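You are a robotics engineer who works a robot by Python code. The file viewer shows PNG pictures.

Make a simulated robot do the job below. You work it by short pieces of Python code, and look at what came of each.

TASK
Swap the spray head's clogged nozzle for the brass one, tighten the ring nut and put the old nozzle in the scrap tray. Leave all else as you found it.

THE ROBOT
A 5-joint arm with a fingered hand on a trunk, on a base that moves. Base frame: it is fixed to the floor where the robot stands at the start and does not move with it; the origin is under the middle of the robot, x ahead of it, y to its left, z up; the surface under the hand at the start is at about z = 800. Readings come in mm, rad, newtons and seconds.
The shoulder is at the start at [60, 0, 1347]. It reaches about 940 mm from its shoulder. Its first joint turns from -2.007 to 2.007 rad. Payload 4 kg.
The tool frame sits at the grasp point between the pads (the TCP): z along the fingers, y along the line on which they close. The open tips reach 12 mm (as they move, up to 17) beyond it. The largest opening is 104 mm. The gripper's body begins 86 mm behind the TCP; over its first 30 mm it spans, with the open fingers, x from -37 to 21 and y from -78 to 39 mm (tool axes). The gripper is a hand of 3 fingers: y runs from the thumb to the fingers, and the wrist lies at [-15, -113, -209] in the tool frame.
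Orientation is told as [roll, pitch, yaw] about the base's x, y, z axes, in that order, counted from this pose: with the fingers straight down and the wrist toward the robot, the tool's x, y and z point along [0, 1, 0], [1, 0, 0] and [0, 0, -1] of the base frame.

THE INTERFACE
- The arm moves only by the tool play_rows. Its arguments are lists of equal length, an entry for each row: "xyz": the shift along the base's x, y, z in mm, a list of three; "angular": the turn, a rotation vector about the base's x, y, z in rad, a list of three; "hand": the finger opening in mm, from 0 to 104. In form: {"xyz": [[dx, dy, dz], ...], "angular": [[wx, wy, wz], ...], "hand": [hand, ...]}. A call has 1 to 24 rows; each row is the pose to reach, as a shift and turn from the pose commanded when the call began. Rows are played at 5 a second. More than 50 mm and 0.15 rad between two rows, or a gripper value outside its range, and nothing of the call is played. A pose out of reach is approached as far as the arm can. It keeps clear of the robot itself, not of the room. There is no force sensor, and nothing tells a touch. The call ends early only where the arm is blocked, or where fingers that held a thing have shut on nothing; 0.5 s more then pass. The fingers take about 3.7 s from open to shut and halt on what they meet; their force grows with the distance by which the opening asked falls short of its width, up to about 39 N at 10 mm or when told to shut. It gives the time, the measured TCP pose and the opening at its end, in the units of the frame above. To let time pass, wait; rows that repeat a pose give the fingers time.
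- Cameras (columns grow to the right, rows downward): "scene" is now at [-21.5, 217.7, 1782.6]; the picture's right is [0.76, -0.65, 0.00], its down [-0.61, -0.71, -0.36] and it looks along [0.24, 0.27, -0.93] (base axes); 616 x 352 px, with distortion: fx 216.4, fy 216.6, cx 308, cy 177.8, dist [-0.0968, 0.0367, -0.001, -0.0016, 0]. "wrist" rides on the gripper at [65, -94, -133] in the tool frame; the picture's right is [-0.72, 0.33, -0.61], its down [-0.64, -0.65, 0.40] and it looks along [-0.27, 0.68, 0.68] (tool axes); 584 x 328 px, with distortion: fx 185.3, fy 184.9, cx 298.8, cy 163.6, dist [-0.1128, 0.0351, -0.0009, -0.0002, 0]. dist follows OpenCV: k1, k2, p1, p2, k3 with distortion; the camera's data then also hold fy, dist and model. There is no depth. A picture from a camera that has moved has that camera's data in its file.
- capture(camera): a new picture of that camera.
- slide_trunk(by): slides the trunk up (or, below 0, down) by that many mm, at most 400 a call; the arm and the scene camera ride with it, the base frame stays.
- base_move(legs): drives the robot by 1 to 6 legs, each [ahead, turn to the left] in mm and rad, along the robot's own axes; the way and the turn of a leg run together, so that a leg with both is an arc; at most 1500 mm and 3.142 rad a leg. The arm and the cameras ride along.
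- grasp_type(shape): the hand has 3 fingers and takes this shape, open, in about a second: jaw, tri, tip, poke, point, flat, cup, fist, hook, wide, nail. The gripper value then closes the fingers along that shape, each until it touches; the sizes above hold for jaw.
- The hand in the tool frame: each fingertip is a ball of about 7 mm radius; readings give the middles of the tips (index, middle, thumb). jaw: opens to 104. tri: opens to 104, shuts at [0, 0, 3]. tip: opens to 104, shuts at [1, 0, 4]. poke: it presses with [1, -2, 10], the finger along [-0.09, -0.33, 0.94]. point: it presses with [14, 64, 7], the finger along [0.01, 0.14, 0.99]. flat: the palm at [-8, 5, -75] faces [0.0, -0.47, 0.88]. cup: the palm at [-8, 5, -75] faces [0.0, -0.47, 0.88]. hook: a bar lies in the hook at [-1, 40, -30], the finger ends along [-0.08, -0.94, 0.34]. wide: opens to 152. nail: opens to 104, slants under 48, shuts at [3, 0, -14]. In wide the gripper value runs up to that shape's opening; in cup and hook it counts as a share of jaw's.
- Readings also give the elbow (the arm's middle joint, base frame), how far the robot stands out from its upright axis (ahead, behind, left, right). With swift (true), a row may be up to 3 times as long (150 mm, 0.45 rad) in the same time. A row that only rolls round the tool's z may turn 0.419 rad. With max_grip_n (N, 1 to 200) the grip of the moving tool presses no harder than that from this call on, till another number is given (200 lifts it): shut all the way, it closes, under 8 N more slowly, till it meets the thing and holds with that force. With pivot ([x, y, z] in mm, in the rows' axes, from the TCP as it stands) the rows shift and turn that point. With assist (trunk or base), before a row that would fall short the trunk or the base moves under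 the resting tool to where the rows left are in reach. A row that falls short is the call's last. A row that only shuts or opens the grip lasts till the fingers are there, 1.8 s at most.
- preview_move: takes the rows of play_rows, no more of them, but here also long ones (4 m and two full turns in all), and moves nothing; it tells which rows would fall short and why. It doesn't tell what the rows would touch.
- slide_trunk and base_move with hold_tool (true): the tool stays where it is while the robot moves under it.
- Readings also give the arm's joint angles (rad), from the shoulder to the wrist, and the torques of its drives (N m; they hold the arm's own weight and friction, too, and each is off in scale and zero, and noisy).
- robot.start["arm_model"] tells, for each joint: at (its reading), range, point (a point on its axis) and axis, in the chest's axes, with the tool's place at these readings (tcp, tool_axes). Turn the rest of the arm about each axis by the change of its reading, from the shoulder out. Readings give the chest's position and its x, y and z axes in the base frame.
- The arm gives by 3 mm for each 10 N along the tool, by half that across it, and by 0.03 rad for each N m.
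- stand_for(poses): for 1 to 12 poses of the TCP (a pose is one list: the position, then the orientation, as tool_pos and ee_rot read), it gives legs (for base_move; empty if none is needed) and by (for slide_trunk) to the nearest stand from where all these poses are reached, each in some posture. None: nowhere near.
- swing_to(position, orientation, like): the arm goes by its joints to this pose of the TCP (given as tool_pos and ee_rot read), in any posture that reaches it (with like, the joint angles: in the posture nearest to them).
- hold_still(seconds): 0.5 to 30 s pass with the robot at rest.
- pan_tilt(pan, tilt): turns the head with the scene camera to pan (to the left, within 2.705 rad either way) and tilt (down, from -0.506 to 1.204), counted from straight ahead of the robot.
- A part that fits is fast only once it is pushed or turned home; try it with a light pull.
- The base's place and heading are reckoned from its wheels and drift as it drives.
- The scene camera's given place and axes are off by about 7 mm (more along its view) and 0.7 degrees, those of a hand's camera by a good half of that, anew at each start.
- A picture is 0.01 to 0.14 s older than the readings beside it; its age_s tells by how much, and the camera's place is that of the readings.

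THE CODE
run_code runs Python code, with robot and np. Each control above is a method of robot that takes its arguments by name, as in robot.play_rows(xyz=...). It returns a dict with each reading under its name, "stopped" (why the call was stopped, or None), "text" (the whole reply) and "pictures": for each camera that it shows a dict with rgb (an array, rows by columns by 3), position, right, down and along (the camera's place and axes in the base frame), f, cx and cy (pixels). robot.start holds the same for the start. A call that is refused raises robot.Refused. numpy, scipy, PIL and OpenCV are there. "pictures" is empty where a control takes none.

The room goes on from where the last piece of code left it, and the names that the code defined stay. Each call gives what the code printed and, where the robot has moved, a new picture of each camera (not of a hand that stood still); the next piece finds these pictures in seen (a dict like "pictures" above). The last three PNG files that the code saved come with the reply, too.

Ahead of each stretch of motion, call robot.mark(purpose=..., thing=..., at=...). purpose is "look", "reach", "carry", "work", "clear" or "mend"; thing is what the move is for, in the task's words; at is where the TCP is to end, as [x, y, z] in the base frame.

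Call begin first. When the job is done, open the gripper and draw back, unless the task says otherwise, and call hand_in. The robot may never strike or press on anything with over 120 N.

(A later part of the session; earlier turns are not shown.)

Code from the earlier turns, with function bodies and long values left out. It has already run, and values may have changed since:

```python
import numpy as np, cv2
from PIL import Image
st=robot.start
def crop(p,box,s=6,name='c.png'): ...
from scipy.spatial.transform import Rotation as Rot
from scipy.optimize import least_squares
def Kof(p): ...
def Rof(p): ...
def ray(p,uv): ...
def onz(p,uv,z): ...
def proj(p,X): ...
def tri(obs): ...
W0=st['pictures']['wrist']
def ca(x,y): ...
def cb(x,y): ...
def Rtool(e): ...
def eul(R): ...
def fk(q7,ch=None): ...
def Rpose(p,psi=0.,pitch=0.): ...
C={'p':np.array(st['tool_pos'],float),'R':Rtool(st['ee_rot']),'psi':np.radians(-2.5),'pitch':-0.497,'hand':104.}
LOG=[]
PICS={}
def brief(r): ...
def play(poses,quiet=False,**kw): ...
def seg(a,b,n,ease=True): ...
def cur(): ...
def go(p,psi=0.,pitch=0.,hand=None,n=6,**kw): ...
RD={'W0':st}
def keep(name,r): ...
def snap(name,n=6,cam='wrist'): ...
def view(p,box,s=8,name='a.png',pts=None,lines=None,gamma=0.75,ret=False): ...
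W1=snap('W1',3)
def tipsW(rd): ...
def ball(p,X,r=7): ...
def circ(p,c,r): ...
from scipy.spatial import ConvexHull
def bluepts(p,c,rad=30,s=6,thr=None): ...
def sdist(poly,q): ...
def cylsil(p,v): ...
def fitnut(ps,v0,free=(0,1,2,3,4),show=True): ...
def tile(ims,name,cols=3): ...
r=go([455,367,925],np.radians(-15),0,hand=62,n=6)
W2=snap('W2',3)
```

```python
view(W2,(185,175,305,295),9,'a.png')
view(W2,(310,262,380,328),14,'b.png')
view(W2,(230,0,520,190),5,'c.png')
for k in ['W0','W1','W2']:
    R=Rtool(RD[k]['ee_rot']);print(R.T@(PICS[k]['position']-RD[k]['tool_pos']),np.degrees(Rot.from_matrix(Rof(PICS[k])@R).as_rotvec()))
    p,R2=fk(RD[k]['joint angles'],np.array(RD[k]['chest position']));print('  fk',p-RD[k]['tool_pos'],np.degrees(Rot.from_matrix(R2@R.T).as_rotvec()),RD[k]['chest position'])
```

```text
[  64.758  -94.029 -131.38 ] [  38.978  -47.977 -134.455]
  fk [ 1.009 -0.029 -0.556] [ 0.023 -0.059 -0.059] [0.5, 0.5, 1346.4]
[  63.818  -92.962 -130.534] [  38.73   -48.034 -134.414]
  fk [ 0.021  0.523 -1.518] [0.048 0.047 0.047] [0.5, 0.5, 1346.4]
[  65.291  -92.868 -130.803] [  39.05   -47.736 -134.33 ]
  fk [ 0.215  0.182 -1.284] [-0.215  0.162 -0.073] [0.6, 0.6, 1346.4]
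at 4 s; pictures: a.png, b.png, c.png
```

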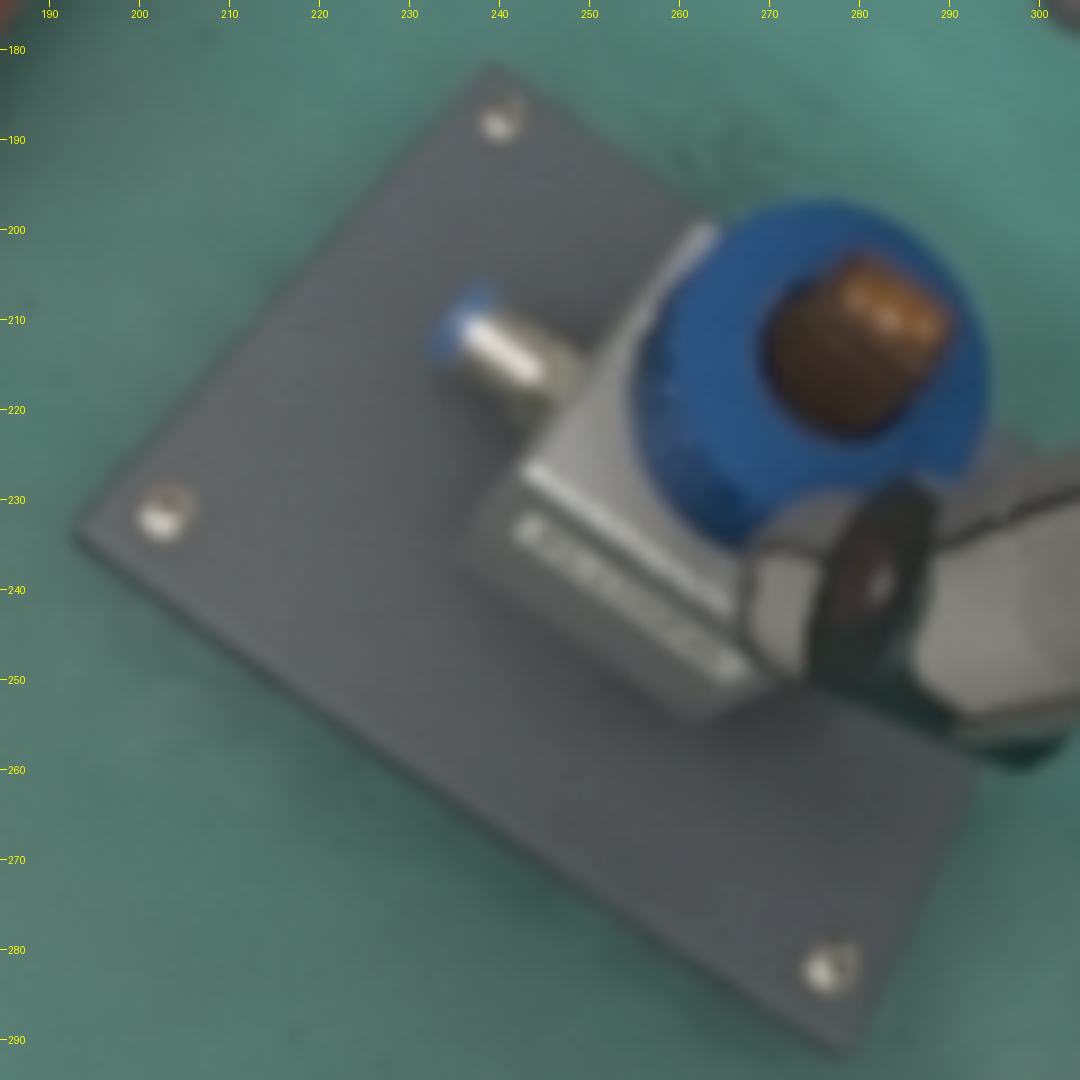

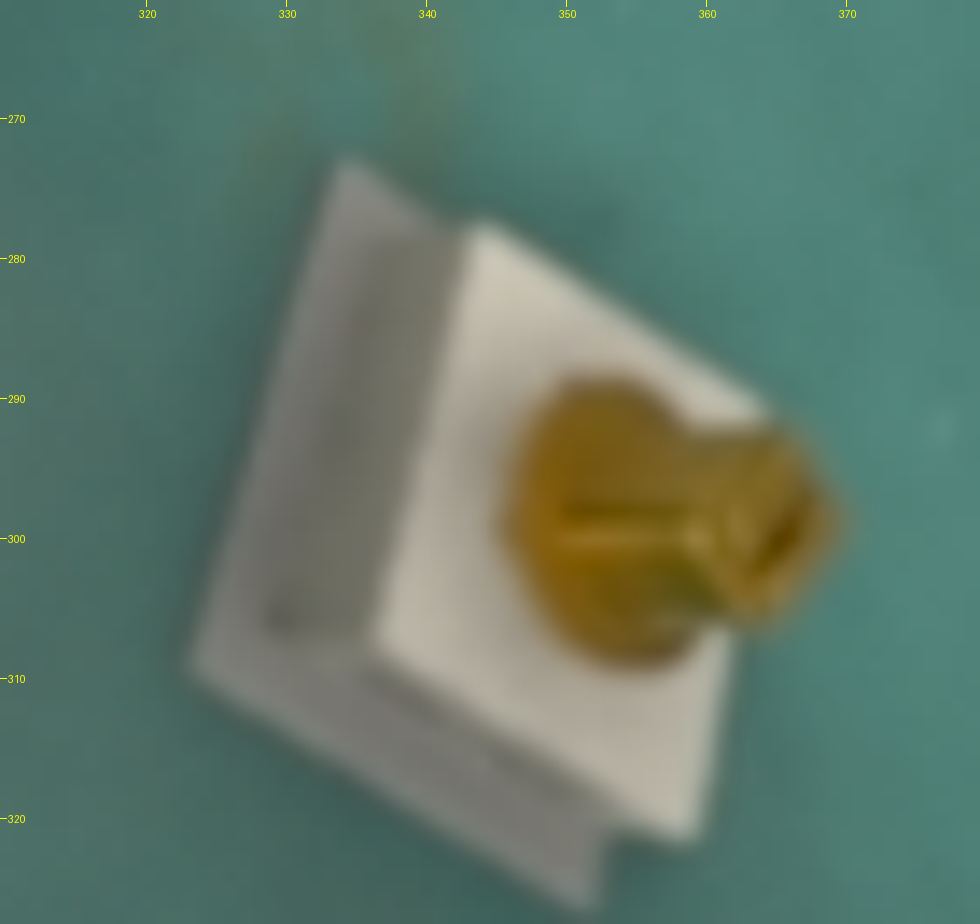

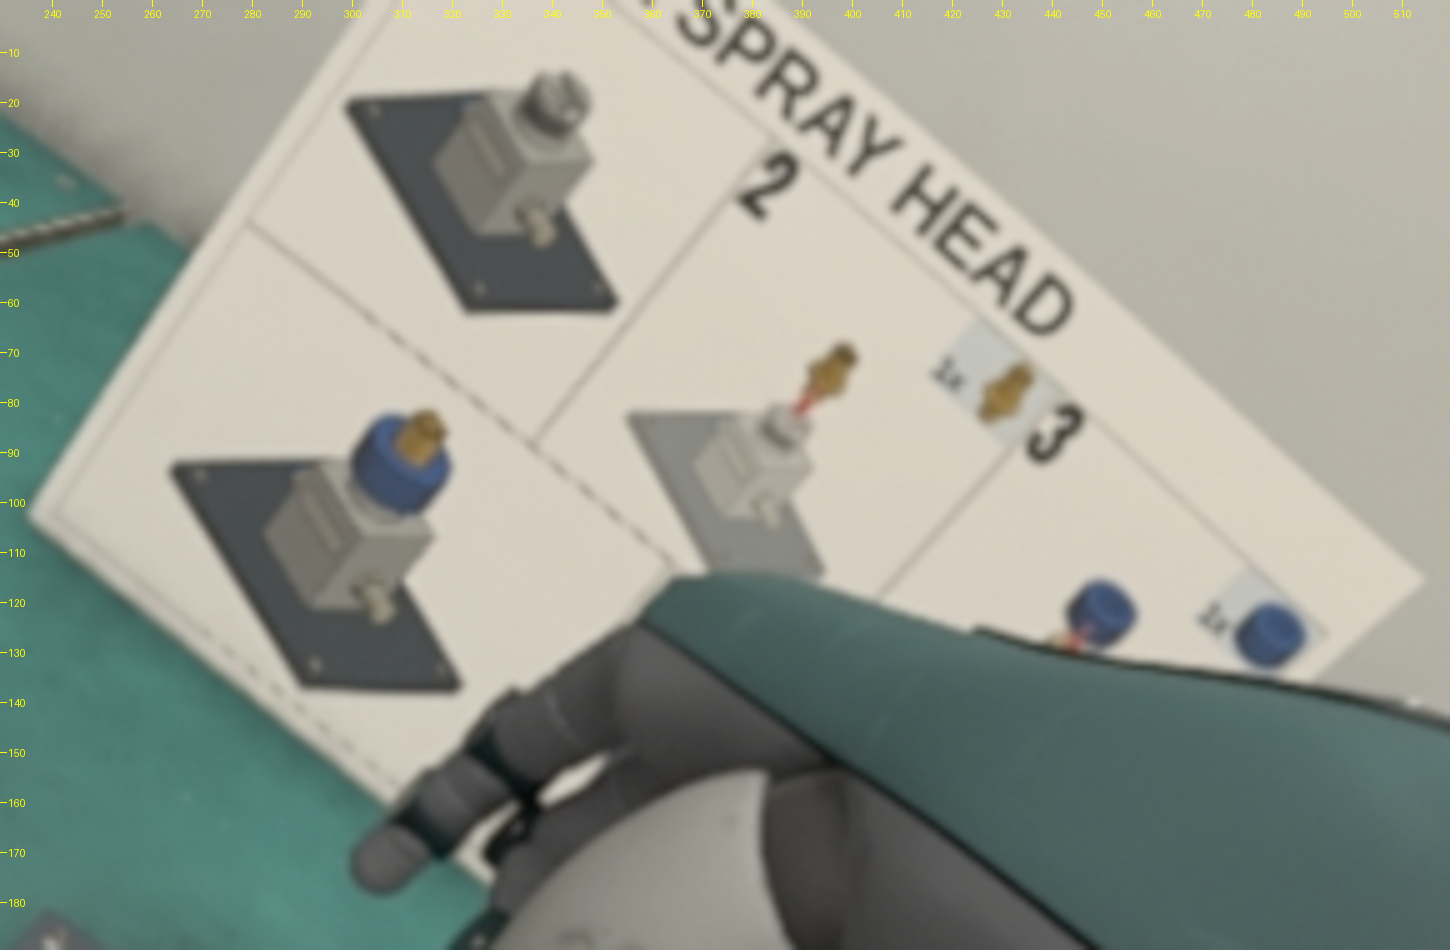

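```python
OBS={
'sFL':{'W0':(167.0,201.2),'W1':(190.1,194.4),'W2':(203.1,231.4)},
'sBL':{'W0':(197.1,186.9),'W1':(231.1,173.8),'W2':(240.3,187.7)},
'sBR':{'W0':(234.6,224.1),'W1':(269.1,226.4)},
'sFR':{'W0':(212.3,247.0),'W1':(235.7,259.1),'W2':(276.8,282.1)},
'cFL':{'W0':(158.4,201.0),'W1':(180.8,192.4),'W2':(192.6,233.1)},
'cBL':{'W0':(197.3,183.2),'W1':(231.7,168.4),'W2':(239.3,181.1)},
'cBR':{'W0':(239.3,224.9),'W1':(274.3,227.3)},
'cFR':{'W0':(212,253.8),'W1':(234.8,268.1),'W2':(278.6,292.3)},
'hFL':{'W0':(244.2,277.4),'W1':(267.7,299.9),'W2':(322.8,309.5)},
'hFR':{'W0':(266.1,296.6),'W1':(288.3,325.9),'W2':(352,326.9)},
'hBL':{'W1':(286.7,272.7),'W2':(334,272.4)},
'tFL':{'W1':(279.8,299.0),'W2':(336.1,307.8)},
'tFR':{'W1':(296.5,320.2),'W2':(359.1,321.7)},
'tBL':{'W1':(293.9,276.5),'W2':(343.6,277)},
'k0':{'W0':cb(251,291),'W1':(248.3,109),'W2':(235,102)},
'k1':{'W0':cb(459,136),'W1':(317.9,65.4),'W2':(298.6,19.6)},
'k2':{'W0':cb(574,243),'W1':(350.9,107.4),'W2':(353.6,61)},
'k3':{'W0':cb(338,277),'W1':(273.6,109.4),'W2':(263.4,92.4)},
}
TIPOBS=[('W2',0,(305.2,172.6)),('W1',0,(305,161.8)),('W1',1,(315.8,171.7)),('W0',0,(307.8,156)),('W0',1,(318.2,165.8))]
def corr(p,m):
    q=dict(p);R=Rof(p);q['position']=np.array(p['position'])+R.T@m[:3];R2=Rot.from_rotvec(m[3:6]*1e-3).as_matrix()@R
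    q['right'],q['down'],q['along']=R2;return q
LEVEL=[['sFL','sBL','sBR','sFR'],['cFL','cBL','cBR','cFR'],['hFL','hFR','hBL'],['tFL','tFR','tBL']]
def bundle(sp=0.3,sr=1.0):
    names=list(OBS);views=sorted({v for o in OBS.values() for v in o}|{v for v,_,_ in TIPOBS})
    X0=[tri([(PICS[v],np.array(u)) for v,u in OBS[n].items()])[0] for n in names];nv=len(views)
    def f(x):
        m=x[:6];e=x[6:6+6*nv].reshape(-1,6);X=dict(zip(names,x[6+6*nv:].reshape(-1,3)))
        cams={v:corr(PICS[v],m+e[i]) for i,v in enumerate(views)};r=[m[:3]/2.5,m[3:]/4.5,(e/[sp,sp,sp,sr,sr,sr]).ravel()]
        for v in views:
            ns=[n for n in names if v in OBS[n]]
            if ns:r.append(((proj(cams[v],[X[n] for n in ns])-[OBS[n][v] for n in ns])/0.35).ravel())
        for v,i,u in TIPOBS:r.append((proj(cams[v],tipsW(RD[v])[i])[0]-u)/0.8)
        for L in LEVEL:z=np.array([X[n][2] for n in L]);r.append((z-z.mean())/0.2)
        return np.concatenate(r)
    s=least_squares(f,np.r_[np.zeros(6+6*nv),np.ravel(X0)],loss='soft_l1')
    cov=np.linalg.inv(s.jac.T@s.jac);sd=np.sqrt(np.diag(cov))
    print('mount',s.x[:6],'+-',sd[:6],'rms',np.std(s.fun));print(s.x[6:6+6*nv].reshape(-1,6))
    X=dict(zip(names,s.x[6+6*nv:].reshape(-1,3)))
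    for n,e in zip(names,sd[6+6*nv:].reshape(-1,3)):print(n,X[n].round(1),e.round(1))
    return s.x[:6],X
M,XP=bundle()
def cp(k): return corr(PICS[k],M)
print('centre',np.mean([XP[n] for n in LEVEL[0]],0),np.mean([XP[n] for n in LEVEL[1]],0))
for L in LEVEL: print([np.linalg.norm(XP[L[i]]-XP[L[i-1]]).round(1) for i in range(len(L))])
print(fitnut([cp('W0'),cp('W1'),cp('W2')],[456,369,880,18,20]))
```

```text
mount [-1.642  0.925  7.927  0.302 -4.152  0.164] +- [1.001 0.884 2.285 3.779 4.256 3.845] rms 0.556337199241006
[[ 0.196  0.003  0.172 -0.191 -0.563  1.49 ]
 [-0.04   0.053 -0.16   0.206 -0.012 -0.354]
 [-0.165 -0.043  0.026  0.     0.375 -0.56 ]]
sFL [401.8 407.7 807.7] [1.4 0.9 1.5]
sBL [474.7 434.6 807.7] [1.4 0.9 1.6]
sBR [513.  329.1 807.7] [1.8 0.9 1.6]
sFR [439.5 302.  807.7] [1.6 0.8 1.5]
cFL [391.  412.9 805.5] [1.5 0.9 1.5]
cBL [480.6 445.4 805.6] [1.4 1.  1.5]
cBR [524.9 324.7 805.6] [1.8 0.9 1.5]
cFR [434.6 291.3 805.6] [1.7 0.9 1.5]
hFL [468.7 229.7 802.1] [1.8 1.  1.5]
hFR [486.9 180.7 802.1] [2.  1.2 1.5]
hBL [518.5 247.2 802.1] [1.8 1.  1.5]
tFL [475.9 226.5 822.1] [2.1 1.3 2.2]
tFR [489.9 188.5 822.1] [2.2 1.5 2.2]
tBL [514.  240.8 822.1] [2.1 1.2 2.2]
k0 [571.7 602.5 802.2] [6.3 7.3 7.4]
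k1 [648.4 601.7 976.2] [21.9 18.8  6.6]
k2 [702.6 497.6 974.2] [8.7 4.  3. ]
k3 [600.7 568.5 851.4] [6.4 5.9 5.4]
centre [457.258 368.353 807.69 ] [457.769 368.585 805.574]
[np.float64(112.2), np.float64(77.7), np.float64(112.2), np.float64(78.4)]
[np.float64(129.2), np.float64(95.3), np.float64(128.7), np.float64(96.2)]
[np.float64(52.8), np.float64(52.2), np.float64(73.6)]
[np.float64(40.7), np.float64(40.5), np.float64(57.6)]
(array([457.081, 368.204, 884.252,  16.821,  19.713]), np.float64(0.5012739589894163))
at 4 s; pictures: a.png
```

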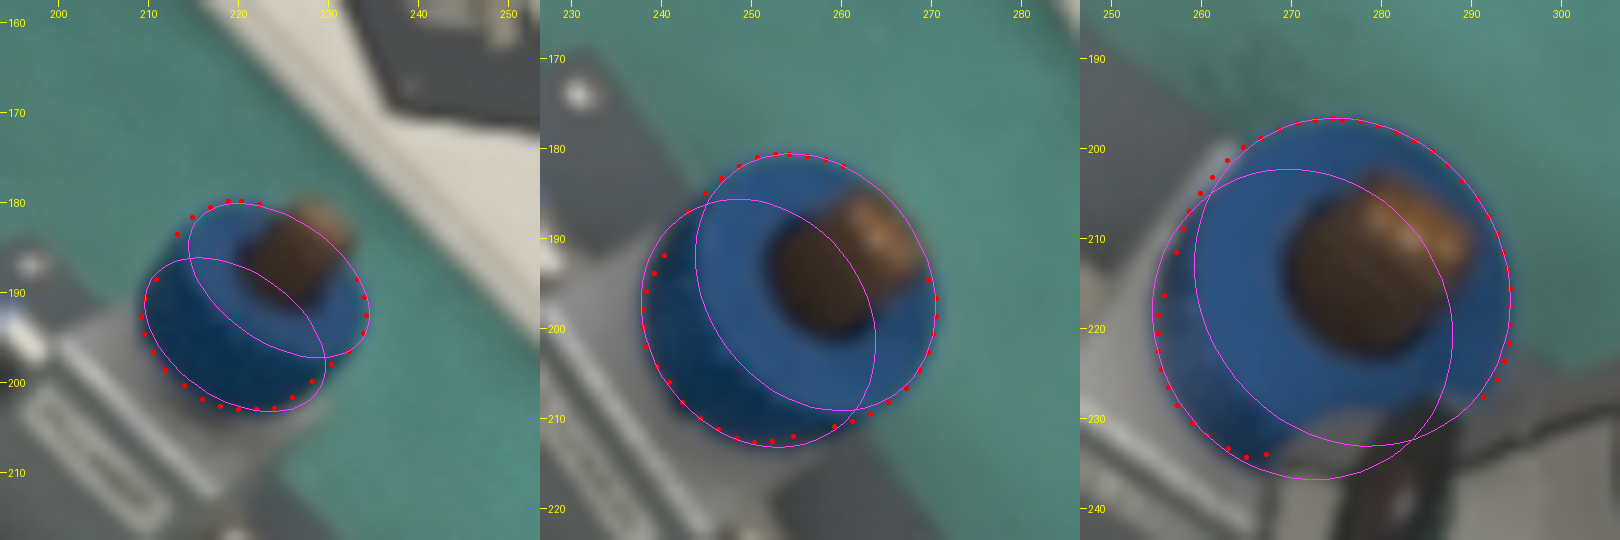

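```python
def toolcam(k):
    p=cp(k);R=Rtool(RD[k]['ee_rot']);q=dict(p);q['position']=R.T@(p['position']-RD[k]['tool_pos']);q['right'],q['down'],q['along']=Rof(p)@R;return q
q=toolcam('W2')
for uv in [(317.5,193),(322,198),(325,188),(333,165),(327,170),(328,178)]:
    d=ray(q,uv);o=q['position']
    print(uv,[(o+d*(x-o[0])/d[0]).round(1) for x in (-2,-9)])
for nm,o in [('nozzle top',{'W0':(229,182.3),'W1':(264.8,189.3),'W2':(284.3,207.3)})]:
    print(tri([(cp(k),np.array(u)) for k,u in o.items()]))
print('brass top',tri([(cp('W1'),np.array((308,297))),(cp('W2'),np.array((365.3,299.3)))]))
print('brass flange',tri([(cp('W1'),np.array((298,297.5))),(cp('W2'),np.array((354,298.8)))]))
```

```text
(317.5, 193) [array([ -2. ,   0.9, -25. ]), array([ -9. ,  10.4, -14.4])]
(322, 198) [array([ -2. ,  -7. , -32.8]), array([ -9. ,   1.7, -23. ])]
(325, 188) [array([ -2. ,   3. , -32.6]), array([ -9. ,  12.8, -22.9])]
(333, 165) [array([ -2. ,  29.2, -34. ]), array([ -9. ,  41.8, -24.4])]
(327, 170) [array([ -2. ,  26.4, -27.6]), array([ -9. ,  38.7, -17.3])]
(328, 178) [array([ -2. ,  14. , -32.5]), array([ -9. ,  25. , -22.8])]
(array([458.707, 369.449, 899.08 ]), [array([0.7, 0.2]), array([-0.2, -0.3]), array([-0.8,  0.2])])
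brass top (array([500.32 , 215.499, 852.137]), [array([-0.2,  0. ]), array([ 0.2, -0. ])])
brass flange (array([501.712, 214.556, 828.904]), [array([-0.1,  0. ]), array([ 0.1, -0. ])])
at 4 s; pictures: none, as the robot has not moved
```

```python
G=np.array([0.3,0,4.0]);PT=-0.025
OFF=np.array([1.1,-0.6,0.7])   # reading minus my tracked command
def ppose(c,psi,pitch=PT,g=None):
    g=G if g is None else g
    c=np.array(c,float);p=c.copy()
    for _ in range(3):R=Rpose(p,psi,pitch);p=c-R@g
    return p-OFF,R
def pinch(): return C['p']+OFF+C['R']@G
def pseg(a,b,n,hand,ease=True):
    out=[]
    for i in range(1,n+1):
        s=i/n
        if ease:s=0.5*s+0.5*(3*s*s-2*s**3)
        p,R=ppose(np.array(a[0],float)*(1-s)+np.array(b[0],float)*s,a[1]*(1-s)+b[1]*s,a[2]*(1-s)+b[2]*s);out.append((p,R,hand))
    return out
def path(steps,**kw):
    """steps: (pinch point, psi deg, hand, rows[, pitch])"""
    a=(pinch(),C['psi'],C['pitch']);rows=[]
    for s in steps:
        b=(np.array(s[0],float),np.radians(s[1]),s[4] if len(s)>4 else PT);rows+=pseg(a,b,s[3],s[2]);a=b
    r=play(rows,**kw);C['psi'],C['pitch']=a[1],a[2];return r
def look(name,n=3):
    p=snap(name,n);RD[name]=LOG[-1][1];return cp(name)
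def tipinfo(rd=None):
    rd=LOG[-1][1] if rd is None else rd
    T=tipsW(rd);print('   index',T[0].round(1),'thumb',T[2].round(1),'mid',((T[0]+T[2])/2).round(1),'sep',np.linalg.norm(T[0]-T[2]).round(1))
N=np.array([457.3,368.4])
robot.mark(purpose='reach',thing='ring nut',at=[457.3,368.4,881])
r=path([([*N,877],-33,56,7)]);tipinfo()
p=look('W3')
view(p,(250,150,350,250),10,'b.png',lines=[ball(p,X) for X in tipsW(RD['W3'])]+[circ(p,[*N,884.2],20),circ(p,[*N,866.5],20)])
```

```text
t 6.5 pos [456.7, 366.4, 880.6] err [ 0.3 -0.3  1. ] roterr [-0.01 -0.06  0.02] w 55.2 stop None
   tips [[0.2, 35.0, 4.0], [-8.4, -4.5, -46.8], [0.1, -35.7, 2.8]] tq [0.07, -25.54, 0.9, -1.54, 0.04, -0.63, 0.05]
   index [491.4 372.2 878.2] thumb [421.1 364.2 877.3] mid [456.2 368.2 877.7] sep 70.7
W3 noise 1.21 None None None None
at 6 s; pictures: scene, wrist, b.png
```

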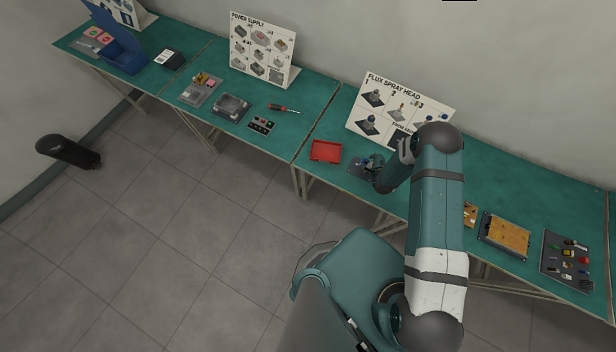

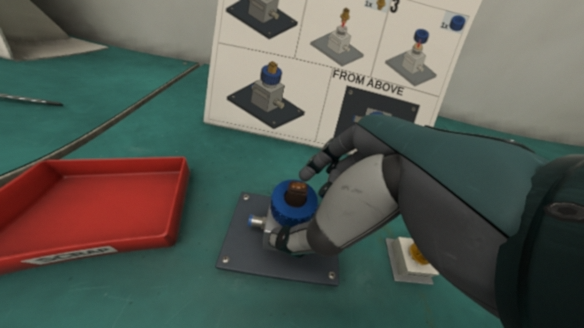

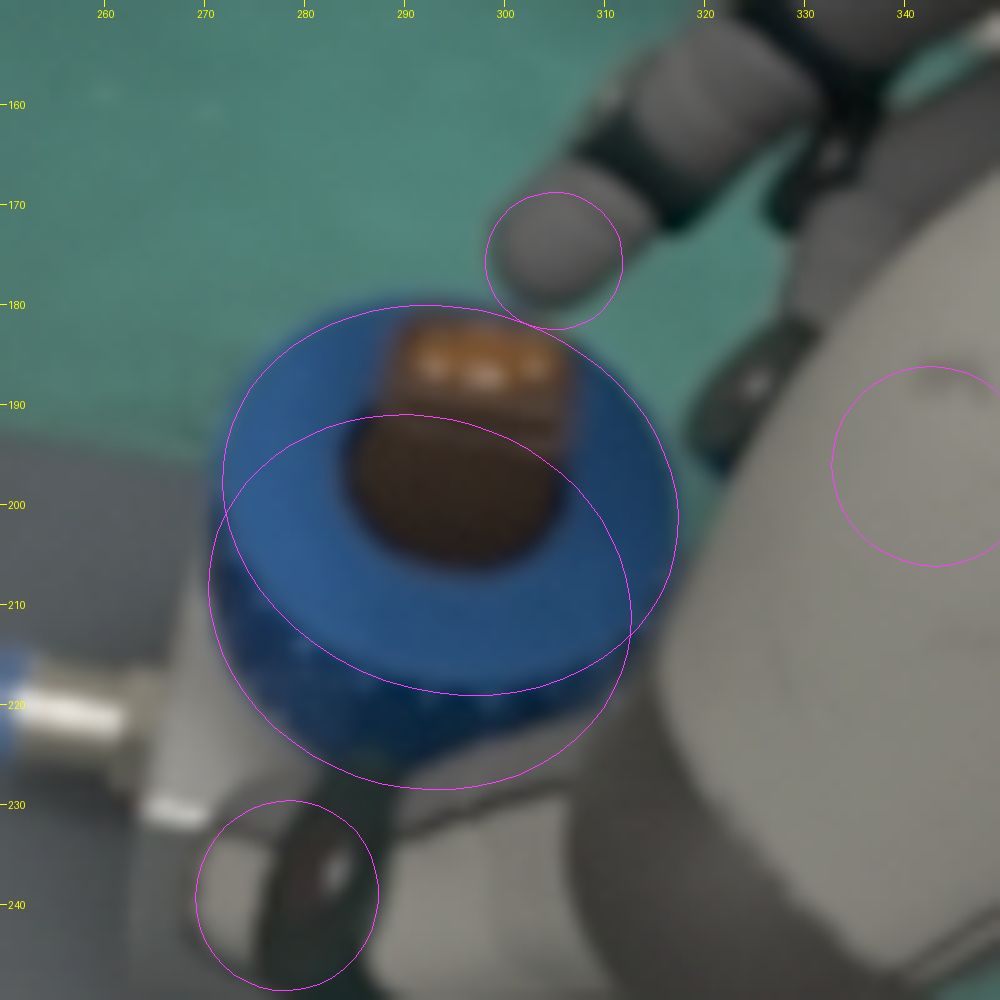

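```python
robot.mark(purpose='work',thing='ring nut',at=[457.3,368.4,881])
r=path([([*N,877],-33,28,1)],max_grip_n=25);tipinfo()
p=look('W4')
def shownut(k,top=884.2,name='b.png',ret=False,s=9):
    p=cp(k);return view(p,(255,155,335,255),s,name,lines=[ball(p,X) for X in tipsW(RD[k])[[0,2]]]+[circ(p,[*N,top],20)],ret=ret)
shownut('W4')
```

```text
t 7.6 pos [456.5, 366.9, 879.0] err [ 0.1  0.2 -0.6] roterr [-0.19 -0.02  0.07] w 33.2 stop None
   tips [[-0.1, 22.4, 3.5], [-10.2, -4.0, -51.5], [-0.1, -24.9, 2.8]] tq [0.47, -26.99, 1.13, -2.21, 0.03, -1.01, 0.13]
   index [478.7 370.9 876.5] thumb [431.7 365.6 875.9] mid [455.2 368.3 876.2] sep 47.3
W4 noise 2.37 None None None None
at 8 s; pictures: scene, wrist, b.png
```

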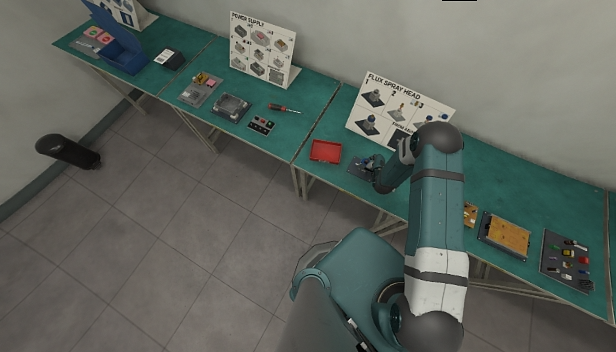

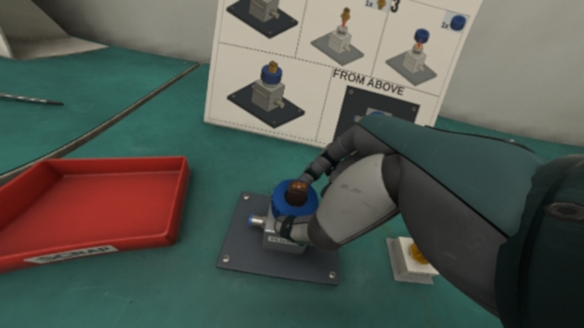

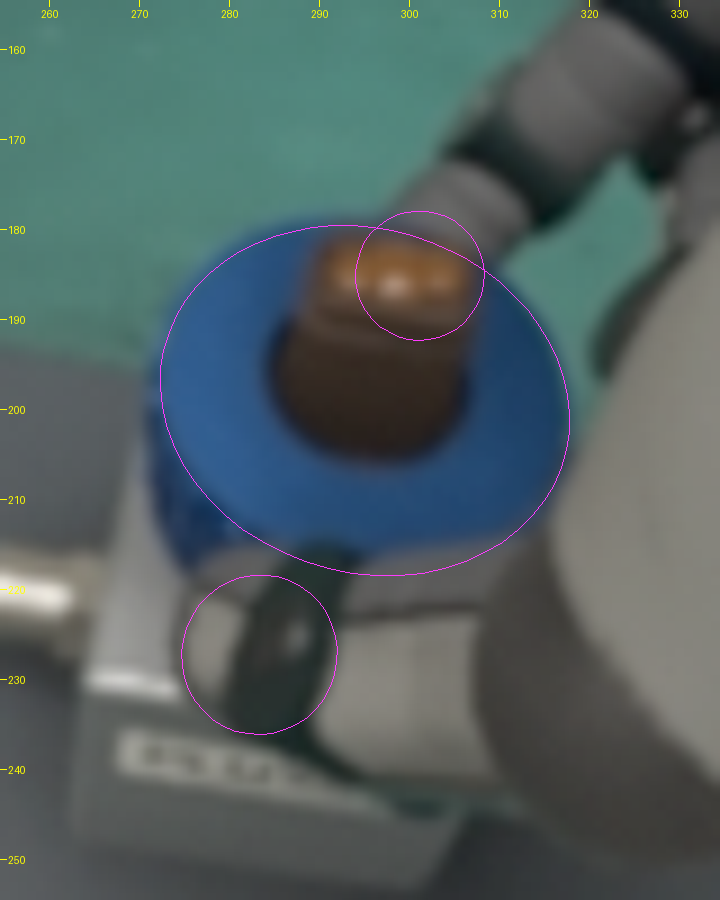

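```python
def turnrows(c0,c1,a0,a1,hand,step=0.125):
    A=np.radians(np.linspace(a0,a1,41));Rs=[Rpose(np.array(c0,float),a,PT) for a in A]
    L=np.r_[0,np.cumsum([Rot.from_matrix(Rs[i+1]@Rs[i].T).magnitude() for i in range(40)])]
    n=max(1,int(np.ceil(L[-1]/step)));out=[]
    for i in range(1,n+1):
        s=i/n;a=np.interp(s*L[-1],L,A);p,R=ppose(np.array(c0,float)*(1-s)+np.array(c1,float)*s,a);out.append((p,R,hand))
    return out
def turn(c1,a1,hand=None,step=0.125,**kw):
    hand=C['hand'] if hand is None else hand
    r=play(turnrows(pinch(),c1,np.degrees(C['psi']),a1,hand,step),**kw);C['psi']=np.radians(a1);C['pitch']=PT;return r
r=turn([*N,877],0);tipinfo();look('W5')
if not r['stopped'] and r['width']>31:
    r=turn([*N,877.2],33);tipinfo();look('W6')
    tile([shownut(k,ret=True,s=7) for k in ['W4','W5','W6']],'b.png')
```

```text
t 9.5 pos [455.3, 368.3, 880.2] err [-1.  -0.4 -0.1] roterr [ 0.23 -0.18 -0.26] w 32.8 stop None
   tips [[1.8, 21.8, 3.9], [-9.2, -3.4, -58.8], [-3.4, -24.6, 3.6]] tq [1.38, -27.32, 1.0, -2.64, 0.07, -0.77, -0.22]
   index [470.7 384.  877. ] thumb [439.  349.7 875.9] mid [454.9 366.9 876.4] sep 46.7
W5 noise 2.0 None None None None
t 11.4 pos [454.7, 368.9, 879.3] err [ 0.2 -0.4 -0.8] roterr [ 0.3   0.3  -0.31] w 32.8 stop None
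   tips [[-0.6, 23.4, 3.9], [-9.2, -3.4, -58.8], [-0.3, -25.7, 2.7]] tq [-0.57, -25.13, 1.04, -2.78, -0.04, -0.79, 0.12]
   index [462.4 391.2 876.9] thumb [450.5 343.6 876.4] mid [456.4 367.4 876.6] sep 49.1
W6 noise 2.22 None None None None
at 11 s; pictures: scene, wrist, b.png
```

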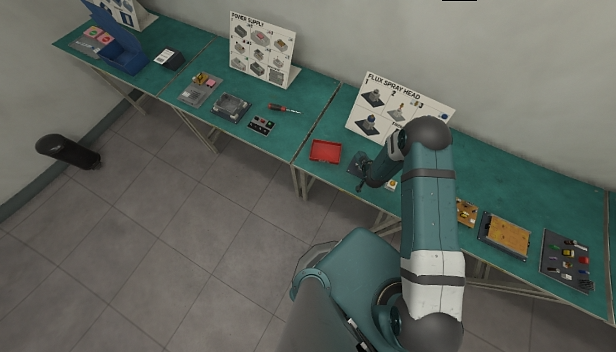

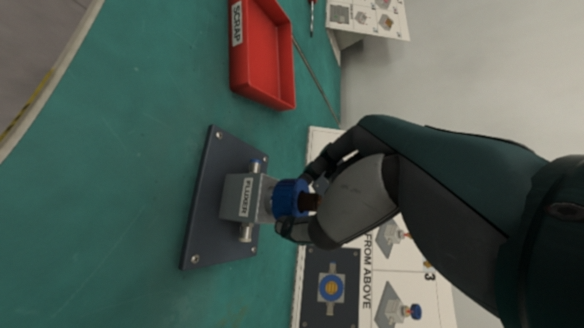

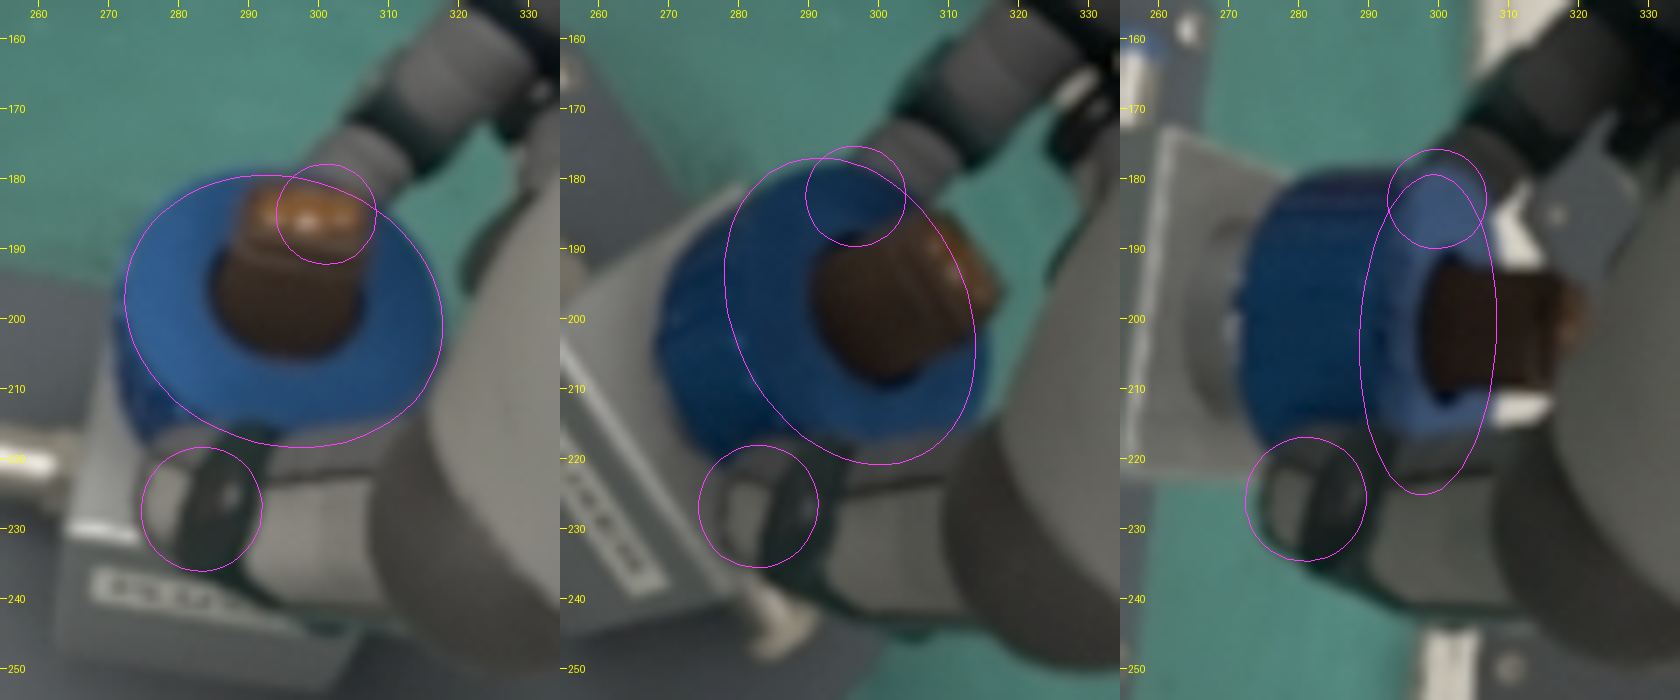

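```python
def showfeat(k,box,s,name):
    p=cp(k);view(p,box,s,name,pts=proj(p,[XP[n] for n in XP]))
showfeat('W6',(170,115,330,280),7,'a.png')
showfeat('W3',(205,180,445,300),7,'b.png')
view(cp('W6'),(295,240,375,328),11,'c.png')
```

```text
at 11 s; pictures: a.png, b.png, c.png
```

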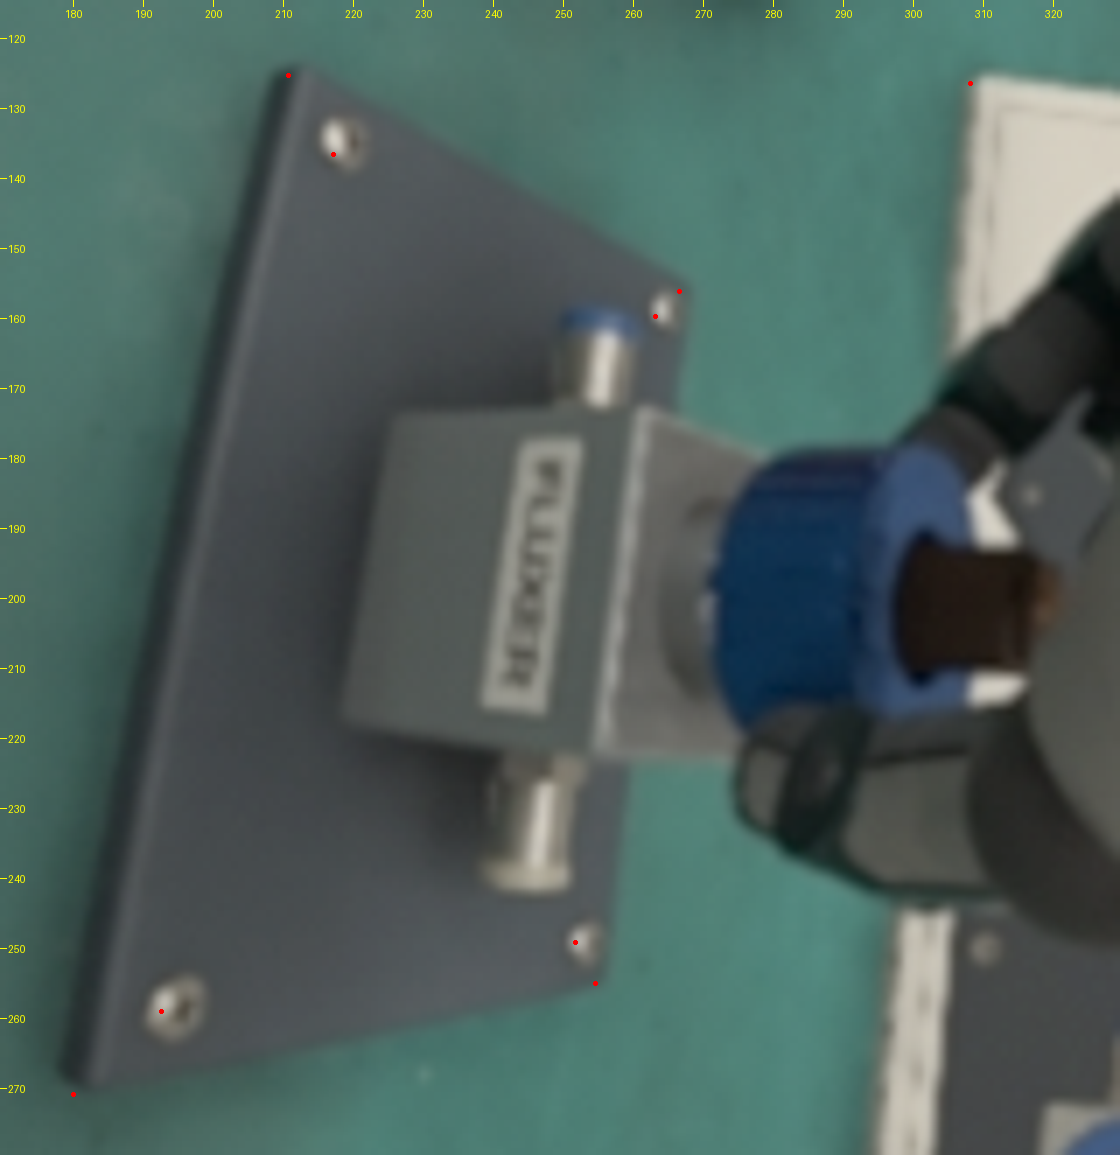

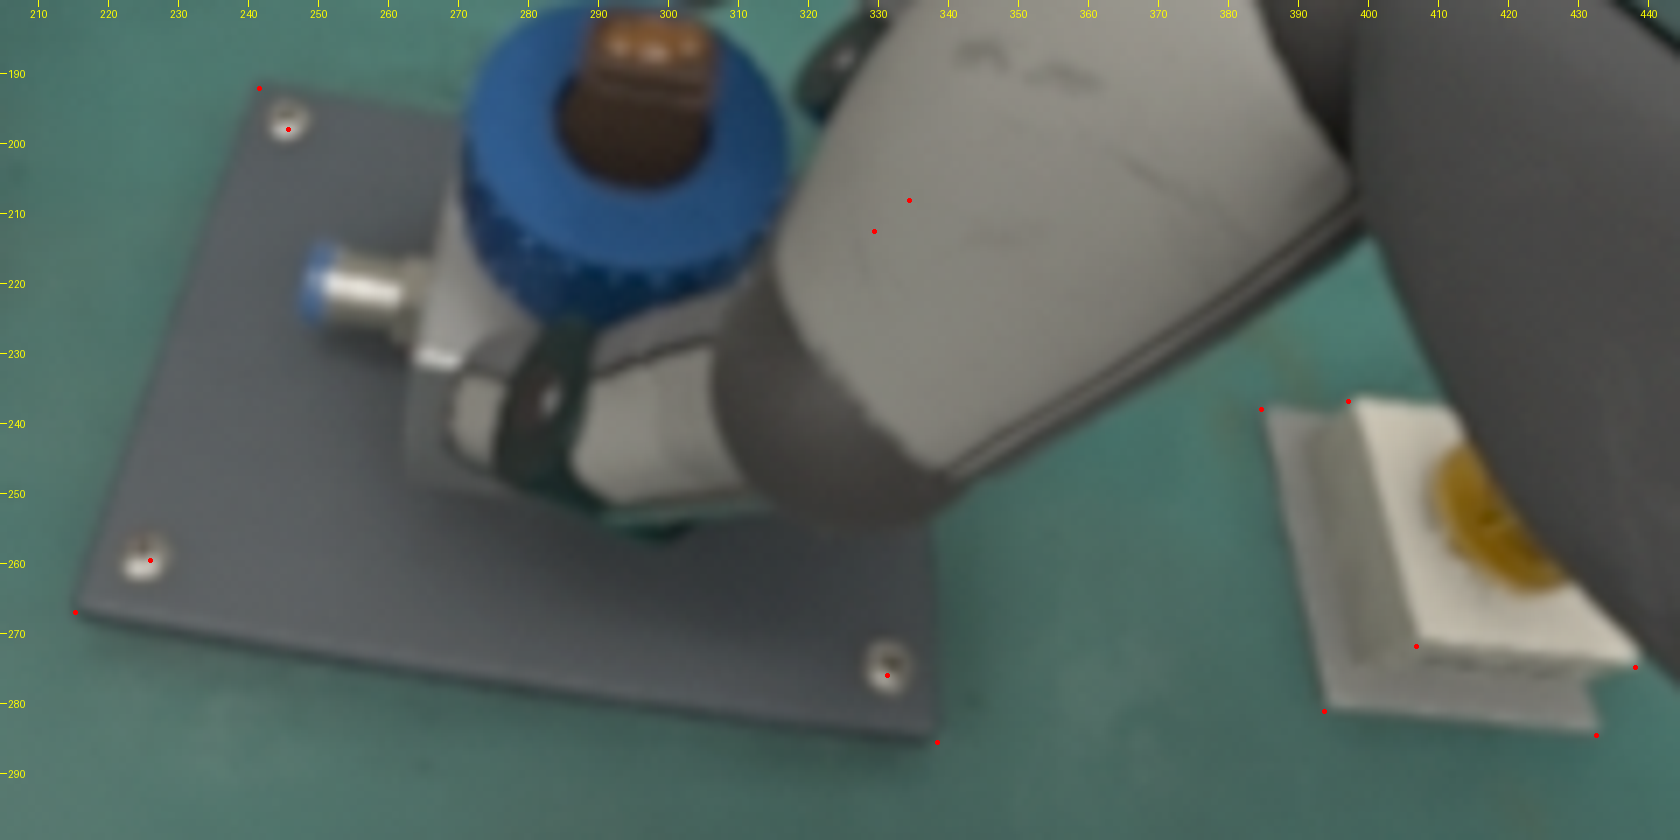

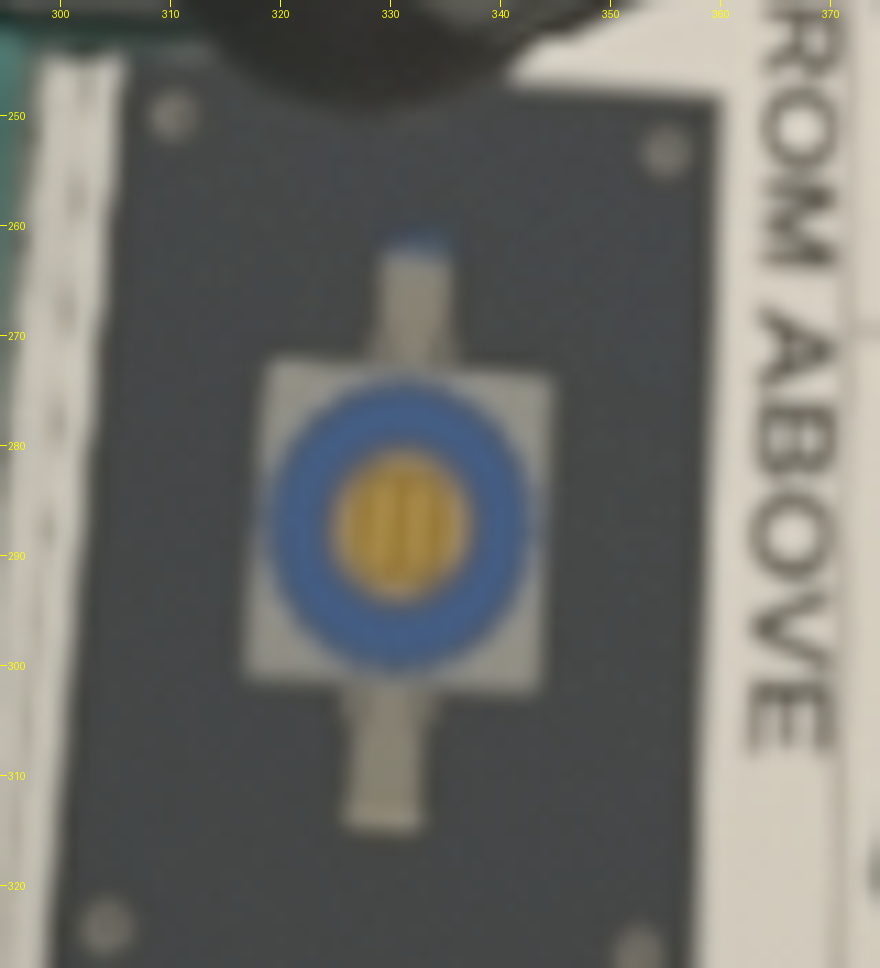

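```python
for n,u in dict(sFL=(218.9,135.1),sBL=(264.7,158.7),sBR=(253.1,249.3),sFR=(195.0,258.4),cFL=(212.9,123.6),cBL=(268.4,155),cBR=(256,255.6),cFR=(182.7,270.7),k0=(309,125.3)).items():OBS[n]['W6']=u
for n,u in dict(sFL=(225.4,259),sBL=(245.9,196.6),sFR=(331.6,274.7),cFL=(214.6,266),cBL=(241,190.9),cFR=(339.4,285),hBL=(385,237.6),hFL=(394,280.9),hFR=(433.4,284.4),tBL=(397.3,236.1),tFL=(407.4,271.1),tFR=(439.4,274.1)).items():OBS[n]['W3']=u
TIPOBS.append(('W3',0,(304.8,174.8)))
M,XP=bundle()
print('centre',np.mean([XP[n] for n in LEVEL[0]],0),np.mean([XP[n] for n in LEVEL[1]],0))
for L in LEVEL: print([np.linalg.norm(XP[L[i]]-XP[L[i-1]]).round(1) for i in range(len(L))])
for k in ['W0','W1','W2','W3','W4','W5','W6']:
    R=Rtool(RD[k]['ee_rot']);print(R.T@(PICS[k]['position']-RD[k]['tool_pos']),np.degrees(Rot.from_matrix(Rof(PICS[k])@R).as_rotvec()))
```

```text
mount [-1.964  1.169  8.022  0.659 -5.249 -3.59 ] +- [0.642 0.705 1.356 2.926 2.885 3.915] rms 0.6916251833366451
[[ 0.202 -0.207  0.623 -1.152 -0.83   0.577]
 [ 0.05  -0.174 -0.205 -0.256 -0.186 -0.472]
 [-0.073 -0.136 -0.4   -0.082  0.311 -0.456]
 [ 0.045  0.72   0.059  0.516  0.172  0.335]
 [-0.303  0.232  0.124  0.877  0.19  -0.115]]
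sFL [400.9 407.6 810.7] [0.9 0.8 1.2]
sBL [473.5 434.  810.7] [1.  0.8 1.2]
sBR [510.6 328.8 810.7] [1.3 0.7 1.2]
sFR [438.2 302.8 810.7] [1.  0.7 1.2]
cFL [390.2 412.8 809.2] [0.9 0.9 1.2]
cBL [478.8 444.8 809.3] [1.  0.9 1.2]
cBR [521.6 324.  809.3] [1.4 0.7 1.2]
cFR [433.1 292.  809.3] [1.1 0.7 1.2]
hFL [466.8 230.9 804.1] [1.3 0.8 1.4]
hFR [484.6 182.2 804.1] [1.5 1.  1.4]
hBL [516.2 248.1 804.1] [1.4 0.8 1.4]
tFL [474.  227.8 824.2] [1.5 1.  1.8]
tFR [487.8 190.  824.2] [1.6 1.3 1.8]
tBL [511.7 242.1 824.2] [1.6 1.  1.8]
k0 [569.1 599.5 806. ] [2.5 3.1 2.6]
k1 [638.1 591.9 980. ] [20.3 17.2  5.9]
k2 [699.5 495.3 975.5] [9.1 4.2 2.6]
k3 [596.  563.8 856.2] [6.  5.5 4.9]
centre [455.78  368.292 810.681] [455.925 368.392 809.287]
[np.float64(111.2), np.float64(77.3), np.float64(111.5), np.float64(76.9)]
[np.float64(128.1), np.float64(94.2), np.float64(128.1), np.float64(94.1)]
[np.float64(52.4), np.float64(51.9), np.float64(73.1)]
[np.float64(40.4), np.float64(40.3), np.float64(57.3)]
[  64.758  -94.029 -131.38 ] [  38.978  -47.977 -134.455]
[  63.818  -92.962 -130.534] [  38.73   -48.034 -134.414]
[  65.291  -92.868 -130.803] [  39.05   -47.736 -134.33 ]
[  65.301  -92.541 -131.216] [  38.848  -48.009 -134.376]
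[  65.553  -92.979 -132.672] [  38.748  -48.089 -134.427]
[  62.818  -93.237 -133.794] [  38.772  -47.855 -134.407]
[  63.826  -93.789 -133.196] [  38.976  -47.905 -134.321]
at 11 s; pictures: none, as the robot has not moved
```

```python
CT=np.array([65,-93.6,-132.6]);RCT=Rot.from_rotvec(np.radians([38.87,-47.94,-134.39])).as_matrix()
def camtool(k):
    p=PICS[k];R=Rot.from_matrix(Rof(p).T@RCT).as_matrix();return p['position']-R@CT,R
def cmd_of(k):
    for c,r in LOG:
        if r is RD[k]:return c
for k in ['W0','W1','W2','W3','W4','W5','W6']:
    c=cmd_of(k) or {'p':np.array(st['tool_pos']),'R':Rtool(st['ee_rot'])};p,R=camtool(k);pf,Rf=fk(RD[k]['joint angles'],np.array(RD[k]['chest position']))
    print(k,'cam-cmd',p-c['p'],np.degrees(Rot.from_matrix(R@c['R'].T).as_rotvec()),'read-cmd',RD[k]['tool_pos']-c['p'],'fk-cmd',pf-c['p'])
tile([view(cp(k),(340,105,420,215),5,ret=True) for k in ['W2','W3','W4','W5','W6']],'b.png')
print(fitnut([cp(k) for k in ['W0','W1','W2','W3']],[456,369,885,18,20],show=False))
print(fitnut([cp(k) for k in ['W4','W5','W6']],[456,369,885,18,20]))
```

```text
W0 cam-cmd [ 0.368 -0.252 -1.194] [ 0.05  -0.023 -0.105] read-cmd [0. 0. 0.] fk-cmd [ 1.009 -0.029 -0.556]
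W1 cam-cmd [ 1.916 -1.011 -1.143] [-0.228 -0.083  0.223] read-cmd [ 0.6 -1.   0.9] fk-cmd [ 0.621 -0.477 -0.618]
W2 cam-cmd [ 2.166 -0.121 -0.837] [-0.05   0.022 -0.188] read-cmd [ 1.8 -0.5  0.9] fk-cmd [ 2.015 -0.318 -0.384]
W3 cam-cmd [1.443 0.802 0.065] [ 0.019 -0.104  0.016] read-cmd [ 0.347 -0.331  0.995] fk-cmd [ 1.843 -0.159 -0.451]
W4 cam-cmd [ 0.86   0.981 -0.107] [-0.053 -0.076  0.052] read-cmd [ 0.147  0.169 -0.605] fk-cmd [ 1.17  -0.2   -0.804]
W5 cam-cmd [ 0.439 -1.84   0.911] [ 0.203 -0.087 -0.226] read-cmd [-1.023 -0.408 -0.099] fk-cmd [-0.609 -2.499 -0.012]
W6 cam-cmd [ 1.006 -0.774  0.5  ] [ 0.278  0.203 -0.299] read-cmd [ 0.231 -0.395 -0.807] fk-cmd [ 2.058 -0.877 -0.266]
(array([456.915, 368.546, 884.317,  16.791,  19.649]), np.float64(0.8683503299372319))
(array([457.208, 368.955, 885.626,  19.417,  19.114]), np.float64(2.094758652419362))
at 11 s; pictures: b.png, a.png
```

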